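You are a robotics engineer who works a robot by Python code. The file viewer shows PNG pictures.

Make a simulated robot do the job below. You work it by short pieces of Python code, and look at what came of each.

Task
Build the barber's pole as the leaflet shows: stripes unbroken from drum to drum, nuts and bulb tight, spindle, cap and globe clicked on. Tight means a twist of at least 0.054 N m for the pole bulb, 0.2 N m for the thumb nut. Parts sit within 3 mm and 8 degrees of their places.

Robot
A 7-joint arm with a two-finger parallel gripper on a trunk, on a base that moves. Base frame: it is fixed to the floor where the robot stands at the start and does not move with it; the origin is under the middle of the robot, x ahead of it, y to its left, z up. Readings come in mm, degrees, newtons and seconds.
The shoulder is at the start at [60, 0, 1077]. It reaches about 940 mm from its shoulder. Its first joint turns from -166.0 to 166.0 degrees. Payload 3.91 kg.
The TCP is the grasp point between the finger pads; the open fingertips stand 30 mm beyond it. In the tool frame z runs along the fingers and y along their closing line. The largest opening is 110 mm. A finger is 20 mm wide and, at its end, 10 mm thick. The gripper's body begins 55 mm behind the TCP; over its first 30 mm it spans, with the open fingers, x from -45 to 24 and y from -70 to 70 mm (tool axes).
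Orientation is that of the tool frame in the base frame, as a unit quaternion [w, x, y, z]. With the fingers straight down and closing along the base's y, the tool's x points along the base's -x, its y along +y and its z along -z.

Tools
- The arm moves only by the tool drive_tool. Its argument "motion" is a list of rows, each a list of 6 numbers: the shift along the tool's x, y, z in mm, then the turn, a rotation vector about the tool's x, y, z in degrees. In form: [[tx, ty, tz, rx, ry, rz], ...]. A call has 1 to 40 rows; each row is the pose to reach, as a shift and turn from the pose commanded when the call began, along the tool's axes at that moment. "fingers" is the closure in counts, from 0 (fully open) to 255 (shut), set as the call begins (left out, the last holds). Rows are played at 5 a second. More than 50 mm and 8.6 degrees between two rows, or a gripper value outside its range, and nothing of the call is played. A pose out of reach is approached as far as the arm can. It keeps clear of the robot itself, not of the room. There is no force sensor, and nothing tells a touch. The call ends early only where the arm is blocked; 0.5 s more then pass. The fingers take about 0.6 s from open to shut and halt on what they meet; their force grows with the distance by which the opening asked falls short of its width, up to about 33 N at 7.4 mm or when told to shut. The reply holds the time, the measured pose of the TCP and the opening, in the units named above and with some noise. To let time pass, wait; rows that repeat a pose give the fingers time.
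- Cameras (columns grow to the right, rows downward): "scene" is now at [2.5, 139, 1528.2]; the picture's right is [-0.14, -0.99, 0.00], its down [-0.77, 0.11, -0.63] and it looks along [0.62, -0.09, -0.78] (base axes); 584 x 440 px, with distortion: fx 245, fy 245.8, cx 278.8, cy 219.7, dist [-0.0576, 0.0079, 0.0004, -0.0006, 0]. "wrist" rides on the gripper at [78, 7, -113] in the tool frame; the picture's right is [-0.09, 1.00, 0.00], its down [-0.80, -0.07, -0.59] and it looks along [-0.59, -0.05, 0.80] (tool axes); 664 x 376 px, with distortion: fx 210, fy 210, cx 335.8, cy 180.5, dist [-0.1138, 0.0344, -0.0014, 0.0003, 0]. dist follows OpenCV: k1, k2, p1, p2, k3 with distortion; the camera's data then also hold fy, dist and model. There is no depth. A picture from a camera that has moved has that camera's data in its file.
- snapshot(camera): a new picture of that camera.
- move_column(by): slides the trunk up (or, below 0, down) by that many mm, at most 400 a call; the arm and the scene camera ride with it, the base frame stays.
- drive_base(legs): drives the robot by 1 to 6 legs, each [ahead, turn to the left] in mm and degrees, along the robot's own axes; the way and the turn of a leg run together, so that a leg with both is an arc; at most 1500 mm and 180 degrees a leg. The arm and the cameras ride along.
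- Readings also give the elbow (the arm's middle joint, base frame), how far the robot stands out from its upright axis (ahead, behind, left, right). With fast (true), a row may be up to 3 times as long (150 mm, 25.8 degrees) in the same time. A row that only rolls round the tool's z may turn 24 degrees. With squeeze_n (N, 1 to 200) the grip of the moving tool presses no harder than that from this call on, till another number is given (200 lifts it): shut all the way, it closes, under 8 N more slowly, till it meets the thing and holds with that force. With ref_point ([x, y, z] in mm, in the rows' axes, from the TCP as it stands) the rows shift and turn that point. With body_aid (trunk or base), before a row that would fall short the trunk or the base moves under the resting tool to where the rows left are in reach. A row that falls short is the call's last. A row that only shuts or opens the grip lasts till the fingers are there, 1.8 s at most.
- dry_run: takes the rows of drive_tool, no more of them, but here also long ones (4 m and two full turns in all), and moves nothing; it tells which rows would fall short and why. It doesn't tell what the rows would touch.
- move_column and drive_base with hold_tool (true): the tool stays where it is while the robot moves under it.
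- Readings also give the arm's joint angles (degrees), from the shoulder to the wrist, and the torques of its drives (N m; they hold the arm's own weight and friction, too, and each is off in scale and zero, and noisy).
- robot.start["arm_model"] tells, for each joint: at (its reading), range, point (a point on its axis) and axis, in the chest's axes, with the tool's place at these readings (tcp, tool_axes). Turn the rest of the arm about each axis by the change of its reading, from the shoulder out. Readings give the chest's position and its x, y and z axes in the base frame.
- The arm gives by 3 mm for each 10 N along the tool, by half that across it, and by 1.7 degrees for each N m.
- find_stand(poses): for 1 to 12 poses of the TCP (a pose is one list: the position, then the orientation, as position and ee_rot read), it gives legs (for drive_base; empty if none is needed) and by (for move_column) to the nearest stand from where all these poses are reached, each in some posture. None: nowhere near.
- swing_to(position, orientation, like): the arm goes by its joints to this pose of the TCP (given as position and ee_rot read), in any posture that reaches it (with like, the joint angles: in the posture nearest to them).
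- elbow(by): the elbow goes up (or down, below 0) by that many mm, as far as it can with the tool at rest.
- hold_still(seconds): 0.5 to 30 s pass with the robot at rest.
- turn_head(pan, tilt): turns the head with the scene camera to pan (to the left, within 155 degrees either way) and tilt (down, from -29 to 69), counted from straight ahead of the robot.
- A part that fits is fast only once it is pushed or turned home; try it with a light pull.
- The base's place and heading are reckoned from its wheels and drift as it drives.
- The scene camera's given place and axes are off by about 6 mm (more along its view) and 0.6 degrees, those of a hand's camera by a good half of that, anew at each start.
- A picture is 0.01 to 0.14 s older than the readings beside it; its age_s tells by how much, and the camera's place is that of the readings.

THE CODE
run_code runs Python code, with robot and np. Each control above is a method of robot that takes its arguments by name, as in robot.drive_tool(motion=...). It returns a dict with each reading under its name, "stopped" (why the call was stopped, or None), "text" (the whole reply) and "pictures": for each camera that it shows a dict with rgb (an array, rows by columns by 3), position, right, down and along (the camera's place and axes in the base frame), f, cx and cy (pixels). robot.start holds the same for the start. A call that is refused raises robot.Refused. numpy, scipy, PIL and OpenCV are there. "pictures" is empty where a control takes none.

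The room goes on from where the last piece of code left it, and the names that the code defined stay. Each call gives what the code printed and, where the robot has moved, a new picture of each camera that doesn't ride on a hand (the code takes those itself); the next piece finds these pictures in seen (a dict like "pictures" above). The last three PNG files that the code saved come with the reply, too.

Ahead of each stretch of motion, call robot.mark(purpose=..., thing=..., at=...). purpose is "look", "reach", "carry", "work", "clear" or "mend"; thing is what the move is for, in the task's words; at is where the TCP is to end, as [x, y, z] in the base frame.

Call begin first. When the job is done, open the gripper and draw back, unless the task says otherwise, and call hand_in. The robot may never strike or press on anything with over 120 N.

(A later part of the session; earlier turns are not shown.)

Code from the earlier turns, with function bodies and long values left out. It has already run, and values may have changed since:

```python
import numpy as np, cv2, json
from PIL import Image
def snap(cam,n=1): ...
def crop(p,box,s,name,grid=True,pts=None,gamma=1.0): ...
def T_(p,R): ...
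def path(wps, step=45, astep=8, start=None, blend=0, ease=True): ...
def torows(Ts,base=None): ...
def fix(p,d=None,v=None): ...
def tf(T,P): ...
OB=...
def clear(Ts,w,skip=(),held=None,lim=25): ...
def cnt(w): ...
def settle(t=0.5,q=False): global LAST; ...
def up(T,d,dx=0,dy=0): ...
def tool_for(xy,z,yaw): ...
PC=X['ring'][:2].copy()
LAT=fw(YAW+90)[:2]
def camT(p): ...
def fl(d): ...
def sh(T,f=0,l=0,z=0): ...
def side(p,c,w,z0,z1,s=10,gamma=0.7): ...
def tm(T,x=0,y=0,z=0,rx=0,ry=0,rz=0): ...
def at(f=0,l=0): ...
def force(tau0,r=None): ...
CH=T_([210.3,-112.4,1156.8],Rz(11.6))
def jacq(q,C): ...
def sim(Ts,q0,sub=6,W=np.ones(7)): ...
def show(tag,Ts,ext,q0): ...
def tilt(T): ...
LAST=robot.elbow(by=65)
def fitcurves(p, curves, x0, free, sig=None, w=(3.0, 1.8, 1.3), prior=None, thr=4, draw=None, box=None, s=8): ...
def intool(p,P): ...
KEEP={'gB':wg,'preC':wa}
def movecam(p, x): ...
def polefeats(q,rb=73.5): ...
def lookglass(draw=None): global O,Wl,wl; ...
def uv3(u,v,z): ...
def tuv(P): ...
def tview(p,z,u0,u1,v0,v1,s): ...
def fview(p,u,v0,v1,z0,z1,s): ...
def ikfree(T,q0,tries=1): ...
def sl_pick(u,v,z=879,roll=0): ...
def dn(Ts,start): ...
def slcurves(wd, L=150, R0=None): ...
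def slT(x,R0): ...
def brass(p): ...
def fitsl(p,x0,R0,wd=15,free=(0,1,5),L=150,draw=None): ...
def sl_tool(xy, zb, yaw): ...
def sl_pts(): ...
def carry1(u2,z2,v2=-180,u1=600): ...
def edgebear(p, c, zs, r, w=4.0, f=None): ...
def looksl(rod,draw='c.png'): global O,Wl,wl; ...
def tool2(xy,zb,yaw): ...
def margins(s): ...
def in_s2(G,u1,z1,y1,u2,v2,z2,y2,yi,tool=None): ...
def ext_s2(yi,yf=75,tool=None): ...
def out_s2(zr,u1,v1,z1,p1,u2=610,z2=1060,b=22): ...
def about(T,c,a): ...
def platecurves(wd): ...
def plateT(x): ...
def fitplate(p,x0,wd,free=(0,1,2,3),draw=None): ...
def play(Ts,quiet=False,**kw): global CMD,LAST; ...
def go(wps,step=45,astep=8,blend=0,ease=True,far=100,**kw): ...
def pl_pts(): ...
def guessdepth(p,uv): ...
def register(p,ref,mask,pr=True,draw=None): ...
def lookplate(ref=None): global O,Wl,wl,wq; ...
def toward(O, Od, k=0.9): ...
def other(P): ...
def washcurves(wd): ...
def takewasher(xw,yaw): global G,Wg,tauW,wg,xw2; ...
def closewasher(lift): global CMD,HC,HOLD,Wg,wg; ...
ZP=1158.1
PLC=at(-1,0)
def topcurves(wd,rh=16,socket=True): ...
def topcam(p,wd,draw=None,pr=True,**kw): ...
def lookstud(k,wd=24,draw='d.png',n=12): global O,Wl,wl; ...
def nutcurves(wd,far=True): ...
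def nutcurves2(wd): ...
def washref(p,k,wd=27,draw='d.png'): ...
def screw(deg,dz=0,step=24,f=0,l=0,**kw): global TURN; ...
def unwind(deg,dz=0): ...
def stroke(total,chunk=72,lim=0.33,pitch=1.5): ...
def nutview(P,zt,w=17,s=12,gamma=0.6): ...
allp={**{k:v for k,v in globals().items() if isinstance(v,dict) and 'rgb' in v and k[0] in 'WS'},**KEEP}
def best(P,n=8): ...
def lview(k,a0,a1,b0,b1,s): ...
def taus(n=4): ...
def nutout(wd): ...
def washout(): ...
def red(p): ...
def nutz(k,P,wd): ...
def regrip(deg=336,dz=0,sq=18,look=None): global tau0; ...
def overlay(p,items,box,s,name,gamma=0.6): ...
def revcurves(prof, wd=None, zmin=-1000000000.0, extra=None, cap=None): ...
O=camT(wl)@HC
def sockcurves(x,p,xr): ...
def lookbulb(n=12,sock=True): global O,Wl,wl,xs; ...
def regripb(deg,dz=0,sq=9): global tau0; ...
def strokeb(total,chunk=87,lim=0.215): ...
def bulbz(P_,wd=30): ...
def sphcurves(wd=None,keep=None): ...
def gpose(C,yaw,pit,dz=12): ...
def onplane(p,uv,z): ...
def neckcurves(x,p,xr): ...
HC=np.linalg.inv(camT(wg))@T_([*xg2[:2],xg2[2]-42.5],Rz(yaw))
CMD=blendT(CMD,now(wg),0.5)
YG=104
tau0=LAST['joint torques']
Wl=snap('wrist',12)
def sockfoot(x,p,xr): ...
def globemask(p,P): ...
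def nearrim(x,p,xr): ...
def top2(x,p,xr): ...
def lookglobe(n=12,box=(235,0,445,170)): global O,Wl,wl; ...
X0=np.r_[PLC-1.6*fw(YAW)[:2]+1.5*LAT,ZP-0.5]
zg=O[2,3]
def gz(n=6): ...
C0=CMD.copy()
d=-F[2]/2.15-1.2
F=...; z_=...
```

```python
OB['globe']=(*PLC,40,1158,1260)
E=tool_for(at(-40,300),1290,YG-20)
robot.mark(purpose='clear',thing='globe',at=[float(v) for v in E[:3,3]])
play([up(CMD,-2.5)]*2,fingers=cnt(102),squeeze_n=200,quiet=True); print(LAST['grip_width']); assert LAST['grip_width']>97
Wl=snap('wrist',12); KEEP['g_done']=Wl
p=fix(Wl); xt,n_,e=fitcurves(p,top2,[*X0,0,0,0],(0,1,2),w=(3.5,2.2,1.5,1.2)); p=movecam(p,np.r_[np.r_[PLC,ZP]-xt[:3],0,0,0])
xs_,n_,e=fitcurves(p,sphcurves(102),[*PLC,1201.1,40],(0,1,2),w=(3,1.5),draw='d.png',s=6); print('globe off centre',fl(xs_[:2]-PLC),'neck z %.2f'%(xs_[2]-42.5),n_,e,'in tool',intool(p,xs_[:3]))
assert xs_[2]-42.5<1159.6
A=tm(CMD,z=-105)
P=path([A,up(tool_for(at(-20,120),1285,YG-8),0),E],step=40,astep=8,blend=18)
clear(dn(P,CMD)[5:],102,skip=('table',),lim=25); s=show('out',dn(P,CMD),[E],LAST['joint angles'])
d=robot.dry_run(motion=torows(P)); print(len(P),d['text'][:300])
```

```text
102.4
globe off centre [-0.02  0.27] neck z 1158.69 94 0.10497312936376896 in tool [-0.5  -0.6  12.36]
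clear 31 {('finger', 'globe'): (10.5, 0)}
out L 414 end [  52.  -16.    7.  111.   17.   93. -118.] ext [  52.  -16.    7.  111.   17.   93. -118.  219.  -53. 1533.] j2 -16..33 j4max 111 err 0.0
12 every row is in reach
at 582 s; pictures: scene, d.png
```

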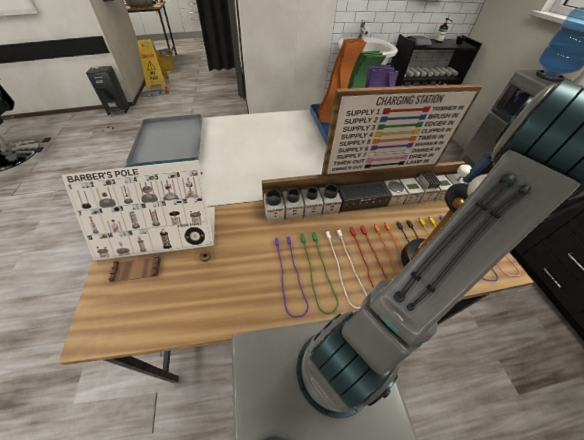

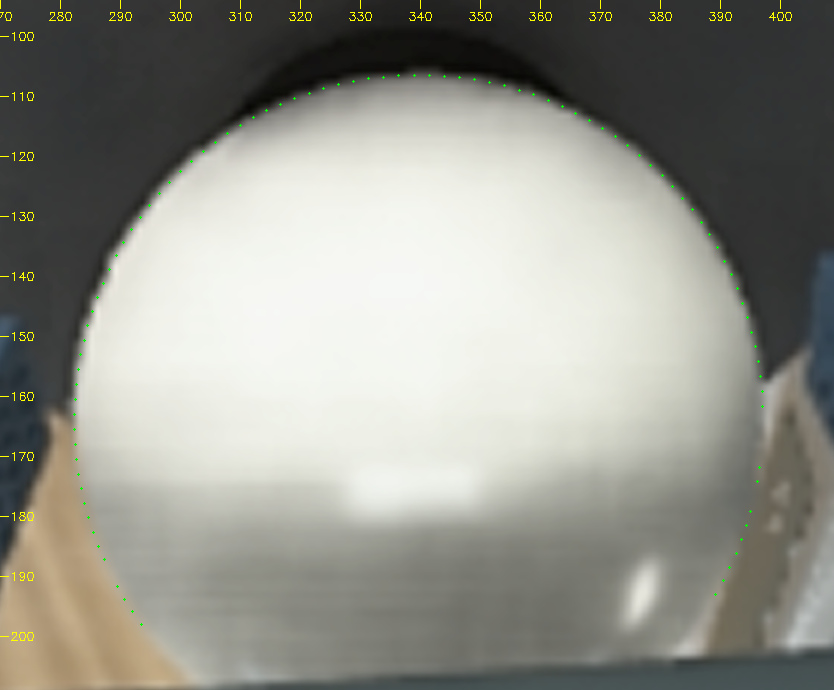

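```python
E=tool_for(at(70,380),1240,YG-25)
robot.mark(purpose='clear',thing='globe',at=[float(v) for v in E[:3,3]])
P=path([A,tool_for(at(15,130),1275,YG-8),E],step=40,astep=8,blend=18)
c=clear(dn(P,CMD)[8:],102,skip=('table',),lim=25); s=show('out',dn(P,CMD),[E],LAST['joint angles'])
assert all(v[0]>9 for v in c.values())
d=robot.dry_run(motion=torows(P)); print(len(P),d['text'][:300])
play(P,quiet=True); settle()
Sf=snap('scene',16); KEEP['final']=Sf; sf=fix(Sf)
crop(Sf,(380,130,540,310),6,'c.png',gamma=0.75)
Image.fromarray(side(sf,PLC,100,850,1290,s=2.4,gamma=0.7)).save('d.png')
Image.fromarray(Sf['rgb']).resize((1168,880),Image.BICUBIC).save('e.png')
```

```text
clear 35 {('finger', 'globe'): (18.6, 0)}
out L 497 end [ 39. -10.  17. 113.  20.  77. -94.] ext [  39.  -10.   17.  113.   20.   77.  -94.  248.  -77. 1538.] j2 -10..34 j4max 113 err 0.0
15 every row is in reach
t 585.9 pos [ 601.8  -83.2 1295.8] err [-0.67 -1.49  1.38] aerr [-0.2  -0.03  0.06] grip 102.4 stopped None
  q [36.9, -9.7, 15.7, 112.9, 19.8, 77.0, -93.6] tau [-0.22, -5.83, 0.21, -8.7, 0.27, -0.06, 0.11] chest [210.2, -113.7, 1157.8] elbow [248.2, -79.3, 1536.5]
at 586 s; pictures: scene, c.png, d.png, e.png
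```

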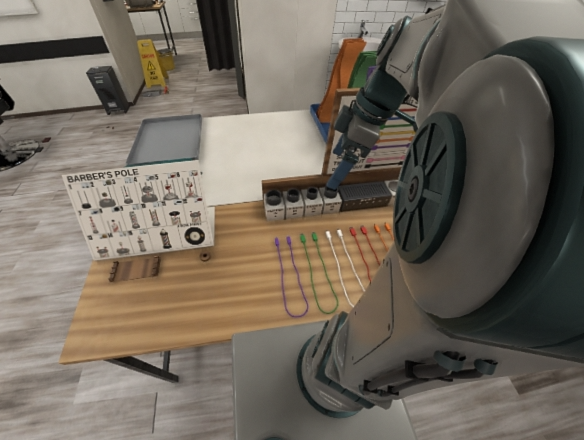

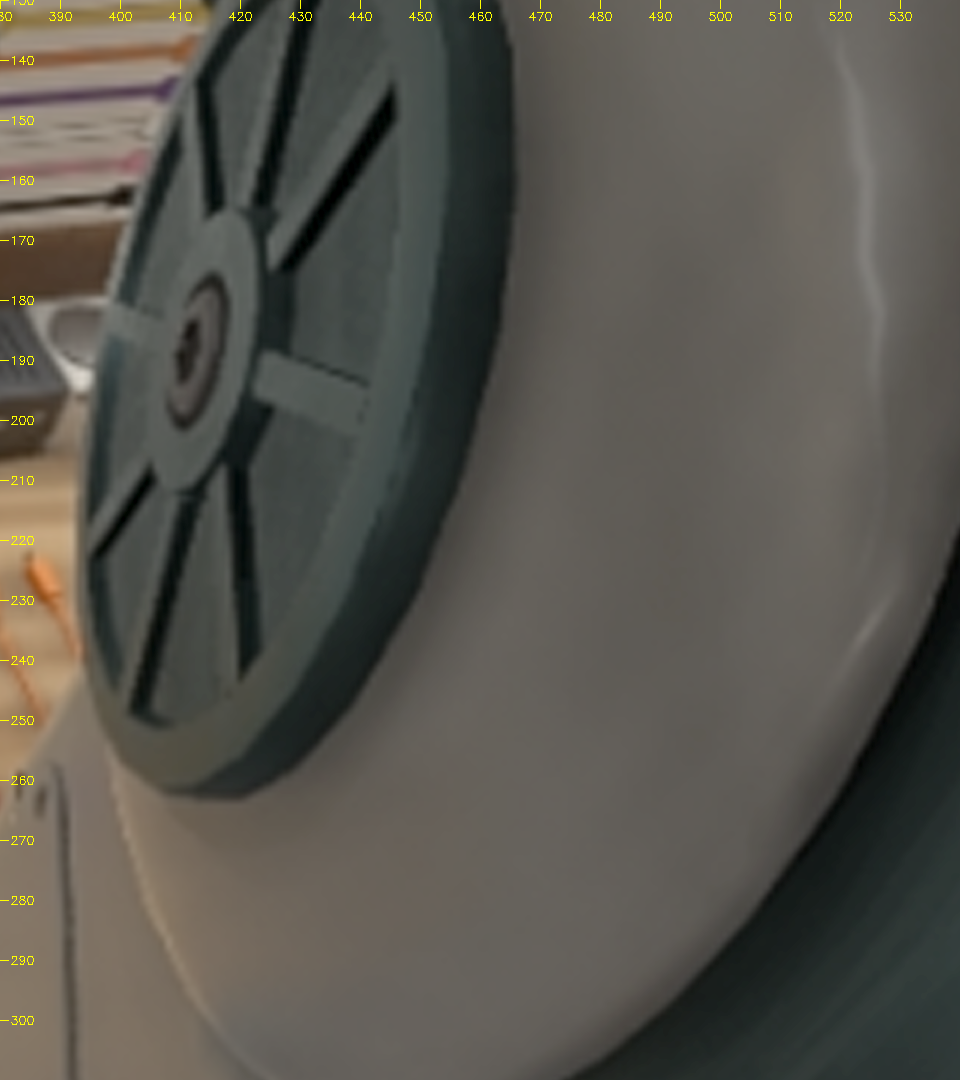

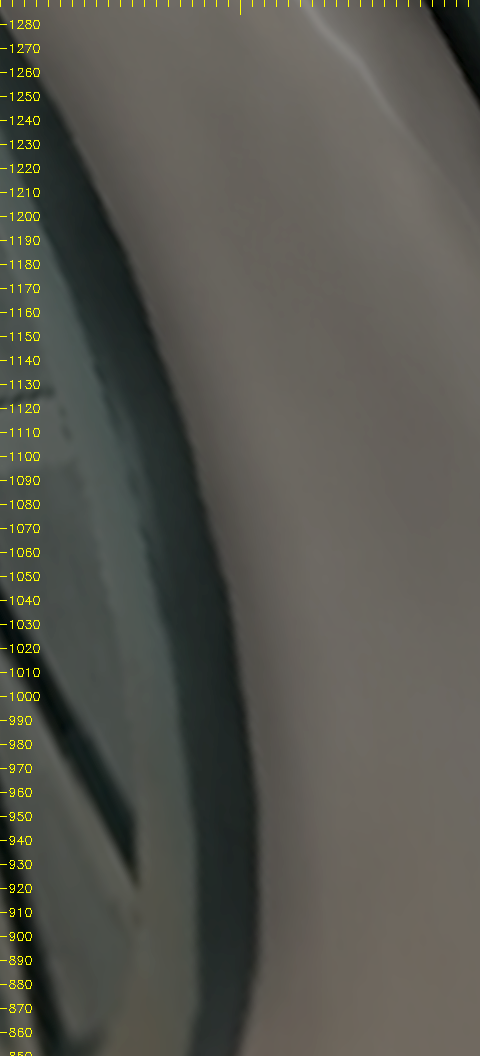

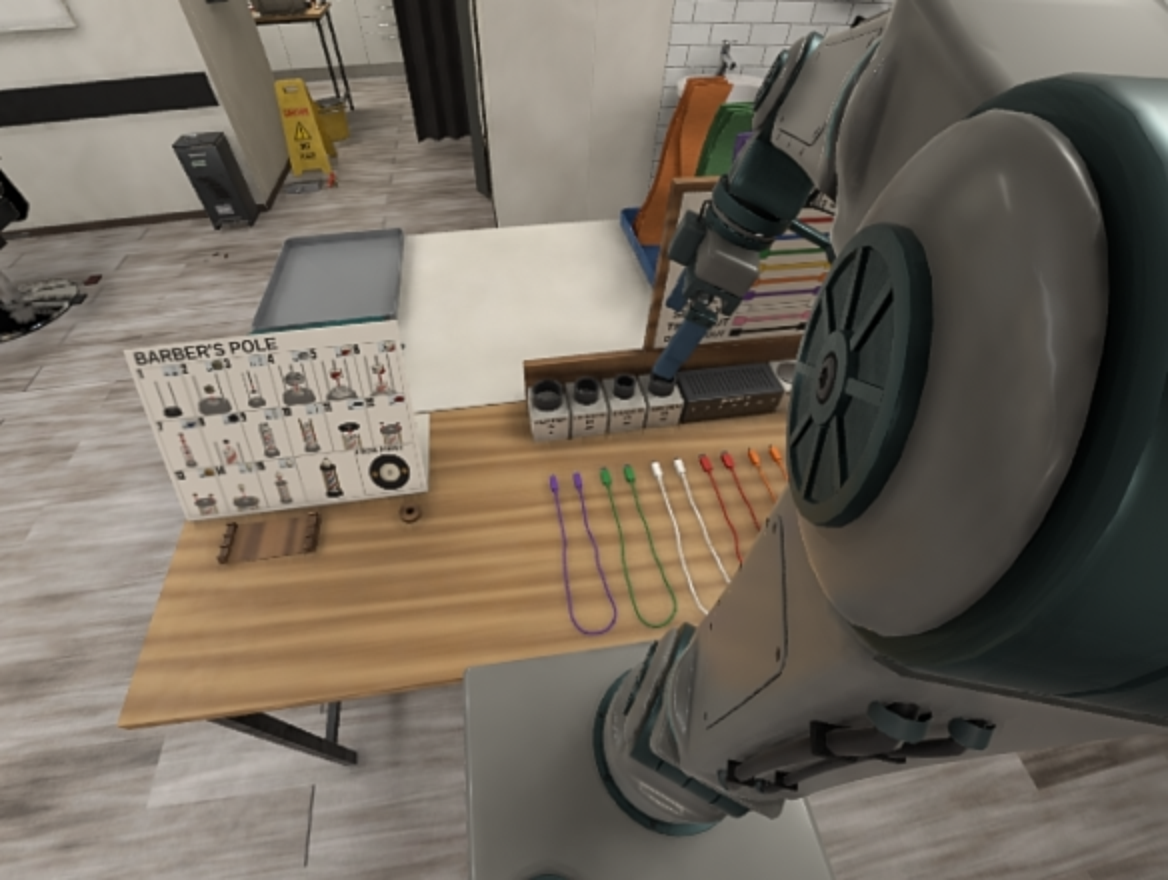

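```python
allp.update(KEEP)
for t in best(np.array([*PC,1030.]),30): print(t, end='; ')
ims=[side(fix(KEEP[k]),PC,70,880,1190,s=3,gamma=0.7) for k in ('capdone','glassdone','sl2done')]
Image.fromarray(np.hstack(ims)).save('c.png')
cam=sf['position']; print('\ncam',cam)
def block(q):
    T,J,pt=jacq(np.array(q,float),CH); segs=[(pt[1],pt[3],62),(pt[3],pt[5],62),(pt[5],T[:3,3],55)]; m=1e9
    for z in (860,1000,1160,1260):
        for l in (-80,0,80):
            tgt=np.r_[PC+l*LAT,z]; ray=cam+np.linspace(0,1,60)[:,None]*(tgt-cam)
            for a,b,r_ in segs:
                S_=a+np.linspace(0,1,20)[:,None]*(b-a); m=min(m,np.linalg.norm(ray[:,None]-S_[None],axis=2).min()-r_)
    return m
for tgt in ((660,20,1150),(680,80,1130),(650,140,1130),(700,100,1080),(620,180,1150)):
    E2=T_(np.array(tgt,float),CMD[:3,:3]); s=sim(dn([E2],CMD),LAST['joint angles']); print(tgt,s[-1,:7].round(),'view margin %.0f'%block(s[-1,:7]),'way %.0f'%np.linalg.norm(E2[:3,3]-CMD[:3,3]))
```

```text
(157, 'W15', array([341., 198.]), -3); (158, 'Wq', array([345., 222.]), -10); (159, 'Wp', array([344., 229.]), -13); (160, 'W16', array([344., 226.]), -11); (168, 'W9', array([352., 278.]), -24); (179, 'W10', array([349., 302.]), -30); (180, 'W11', array([350., 307.]), -31); (190, 'topE', array([333.,  50.]), 34); (214, 'W5', array([352., 205.]), 12); (231, 'glassset', array([342., 120.]), 69); (239, 'sl2done', array([366., 161.]), 10); (257, 'W21', array([340., 113.]), 71); (257, 'W33', array([338., 112.]), 71); (257, 'capset', array([340., 112.]), 72); (258, 'W13', array([227., 284.]), -22); (260, 'W14', array([225., 284.]), -21); (260, 'Wpull', array([340., 109.]), 72); (283, 'W12', array([236., 249.]), -14); (283, 'n2_s5', array([316.,  60.]), 82); (285, 'W17', array([307.,  44.]), 41); (285, 'Wg',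 array([341.,  51.]), 86); (285, 'n1_open', array([341.,  51.]), 86); (286, 'Wl', array([361.,  59.]), 82); (286, 'n1_674', array([361.,  59.]), 82); (286, 'n1_pull', array([361.,  59.]), 82); (286, 'n1_pull2', array([361.,  58.]), 82); (286, 'n1_s4', array([362.,  60.]), 81); (287, 'Wprev', array([338., 105.]), 73); (287, 'plateset', array([338., 105.]), 73); (287, 'n1_s3', array([362.,  60.]), 81); 
cam [ 188.03   14.81 1596.49]
(660, 20, 1150) [ 27.   8.  27. 120.  17.  47. -79.] view margin -58 way 186
(680, 80, 1130) [ 20.  15.  29. 116.  11.  43. -67.] view margin -41 way 243
(650, 140, 1130) [ 15.  14.  33. 117.   8.  40. -56.] view margin -35 way 280
(700, 100, 1080) [ 15.  23.  26. 115.   8.  36. -64.] view margin -24 way 297
(620, 180, 1150) [ 13.  12.  38. 117.   6.  41. -47.] view margin -38 way 299
at 586 s; pictures: c.png
```

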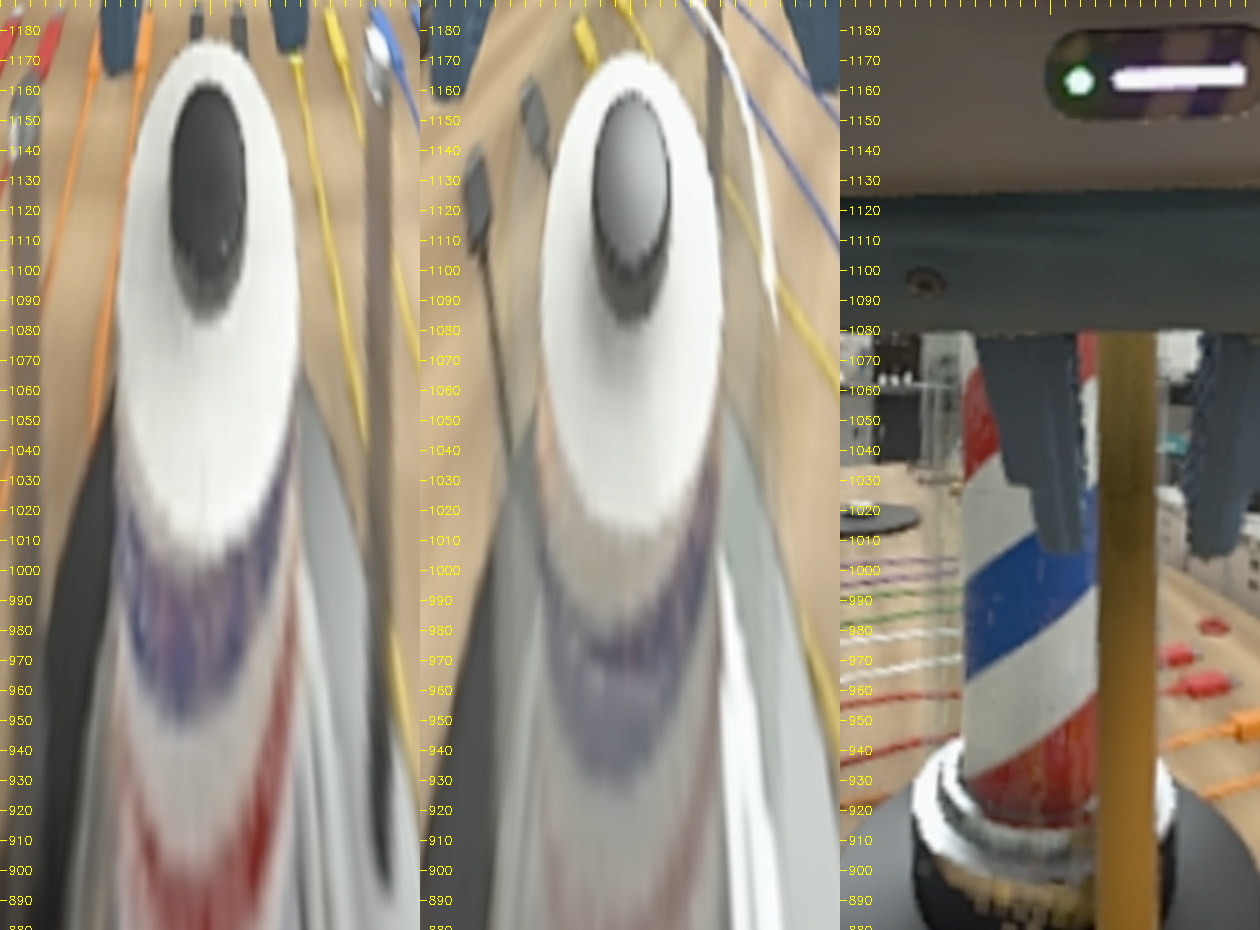

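```python
print('known clear',block([-2.5,46.1,20.5,93.3,2.7,37.6,-76.3]),block([-24.2,42.8,18.9,101.2,-20.3,39.2,41.0]))
res=[]
for tgt in ((740,120,1080),(760,160,1080),(740,200,1100),(780,200,1180),(700,260,1150),(760,100,1020),(820,160,1200),(660,300,1180),(740,260,1220)):
    E2=T_(np.array(tgt,float),CMD[:3,:3]); D_=dn([E2],CMD); s=sim(D_,LAST['joint angles']); print(tgt,s[-1,:7].round(),'view margin %.0f'%block(s[-1,:7]),'way %.0f'%np.linalg.norm(E2[:3,3]-CMD[:3,3]),end=' '); clear(D_,102,lim=50)
```

```text
known clear 33.292317261660756 59.43847731316035
(740, 120, 1080) [ 12.  28.  25. 106.   5.  39. -61.] view margin -13 way 325 clear 28 {}
(760, 160, 1080) [  7.  32.  24.  99.   1.  42. -55.] view margin 0 way 359 clear 30 {}
(740, 200, 1100) [  4.  31.  27.  98.  -1.  43. -48.] view margin 4 way 369 clear 31 {}
(780, 200, 1180) [  5.  31.  28.  83.  -2.  58. -48.] view margin 3 way 352 clear 30 {}
(700, 260, 1150) [ -1.  28.  32.  95.  -5.  48. -37.] view margin 5 way 384 clear 32 {}
(760, 100, 1020) [ 11.  35.  21. 105.   5.  34. -66.] view margin -4 way 365 clear 31 {('finger', 'cups'): (23.3, 30)}
(820, 160, 1200) [  7.  33.  26.  75.  -0.  64. -54.] view margin 1 way 339 clear 29 {}
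(660, 300, 1180) [ -4.  26.  36.  93.  -8.  51. -28.] view margin 5 way 403 clear 34 {}
(740, 260, 1220) [ -0.  30.  32.  80.  -5.  61. -38.] view margin 7 way 376 clear 32 {}
at 586 s; pictures: none, as the robot has not moved
```

```python
E2=T_(np.array([750.,215,1090]),CMD[:3,:3]); D_=dn([E2],CMD); s=sim(D_,LAST['joint angles']); print('view margin %.0f'%block(s[-1,:7])); c=clear(D_,102,lim=60)
assert all(v[0]>25 for v in c.values())
robot.mark(purpose='look',thing="barber's pole",at=[float(v) for v in E2[:3,3]])
go([E2],step=42,far=420,quiet=True); settle()
Sf=snap('scene',20); KEEP['final']=Sf; sf=fix(Sf)
crop(Sf,(385,140,535,300),6.5,'c.png',gamma=0.75)
Image.fromarray(side(sf,PLC,100,830,1290,s=2.3,gamma=0.7)).save('d.png')
Image.fromarray(Sf['rgb']).resize((1168,880),Image.BICUBIC).save('e.png')
```

```text
view margin 10
clear 33 {}
t 589.2 pos [ 747.4  214.  1091.2] err [-2.6 -1.   1.2] aerr [-0.2  -0.03  0.06] grip 102.4 stopped None
  q [3.0, 33.7, 28.1, 95.2, -4.0, 43.1, -45.4] tau [-0.15, -19.89, 3.89, -7.56, 0.14, -0.28, 0.12] chest [210.7, -113.0, 1156.8] elbow [503.4, -47.9, 1450.9]
at 589 s; pictures: scene, c.png, d.png, e.png
```

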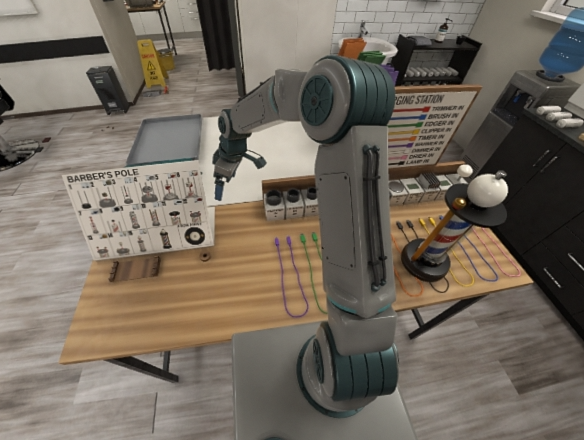

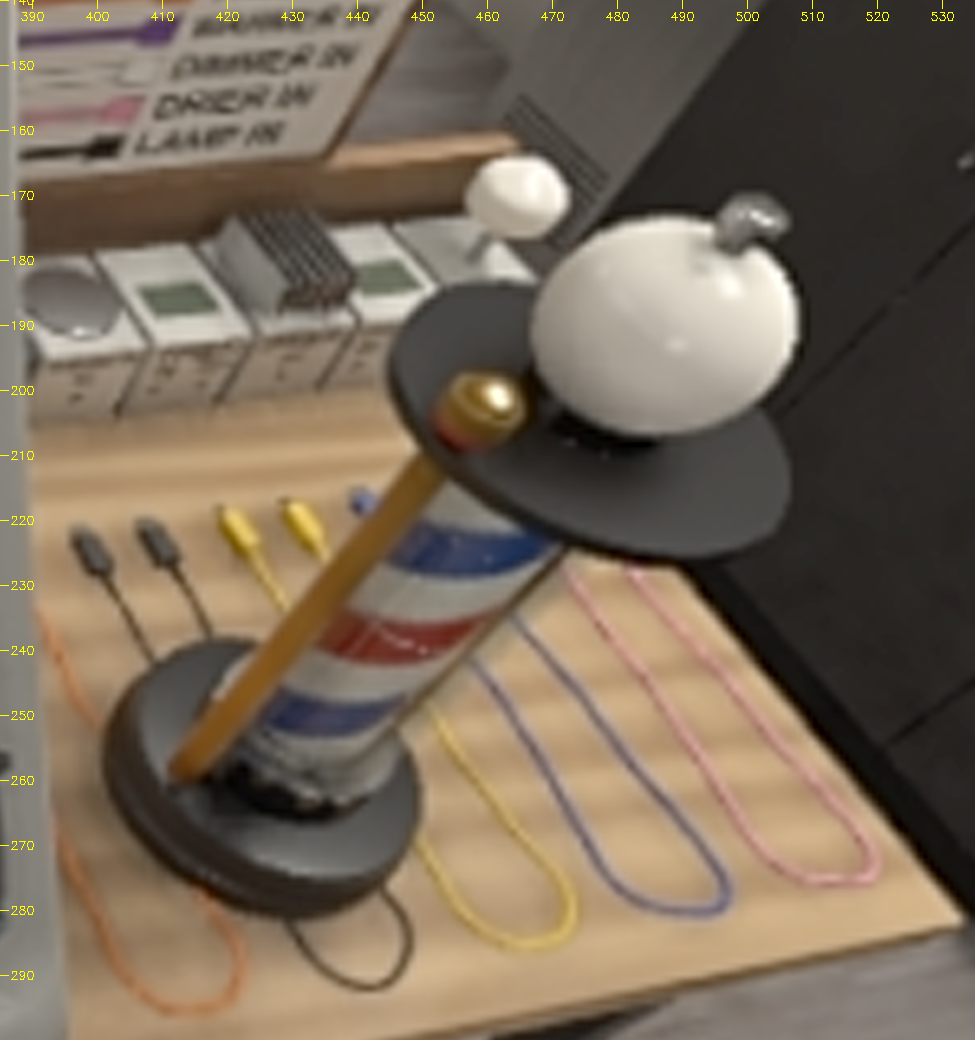

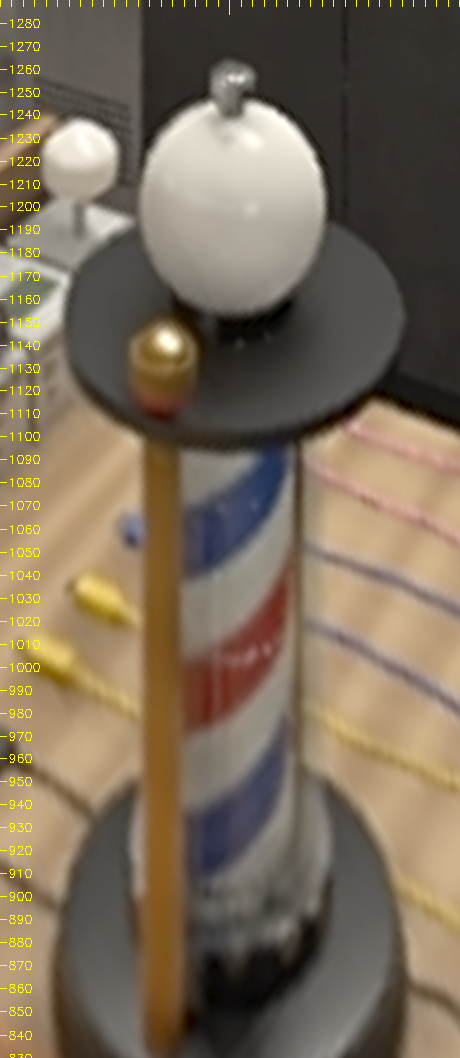

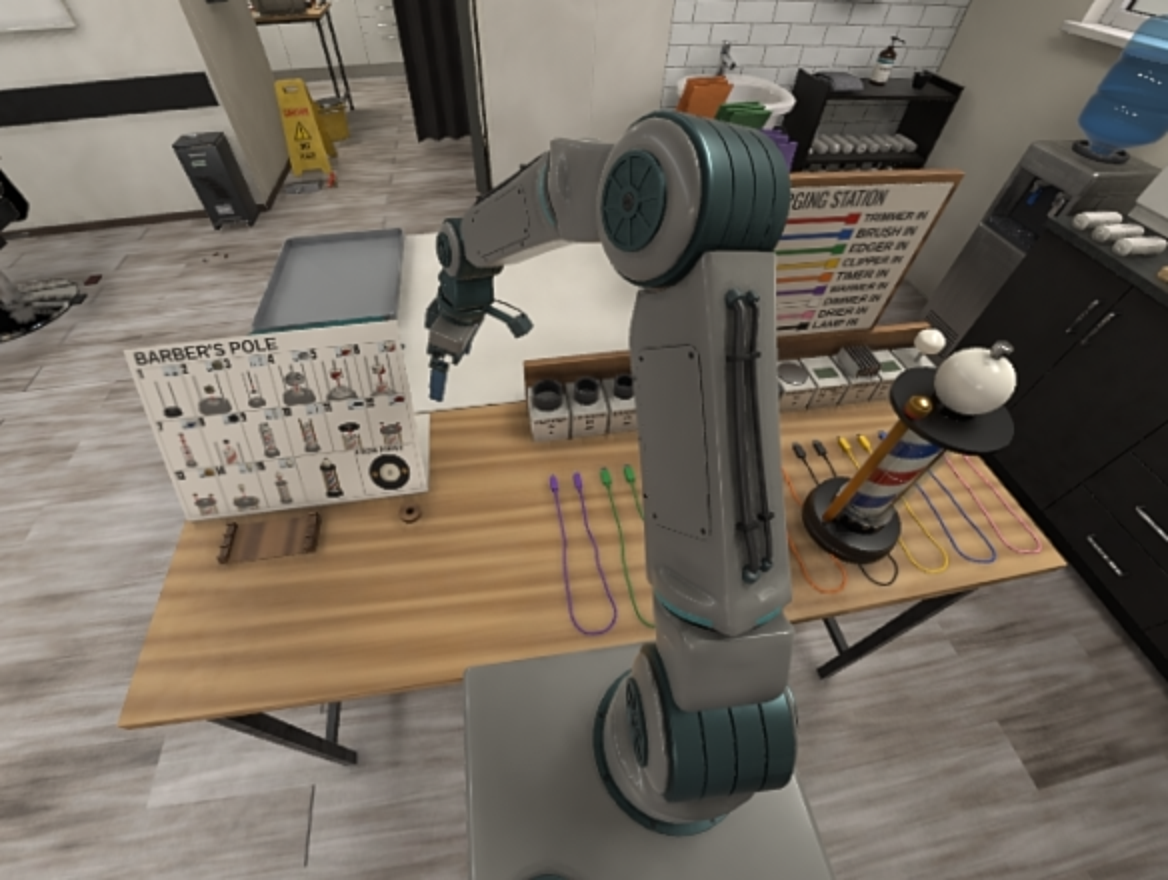

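Request:
hand_in()

```text
Handed in.
```

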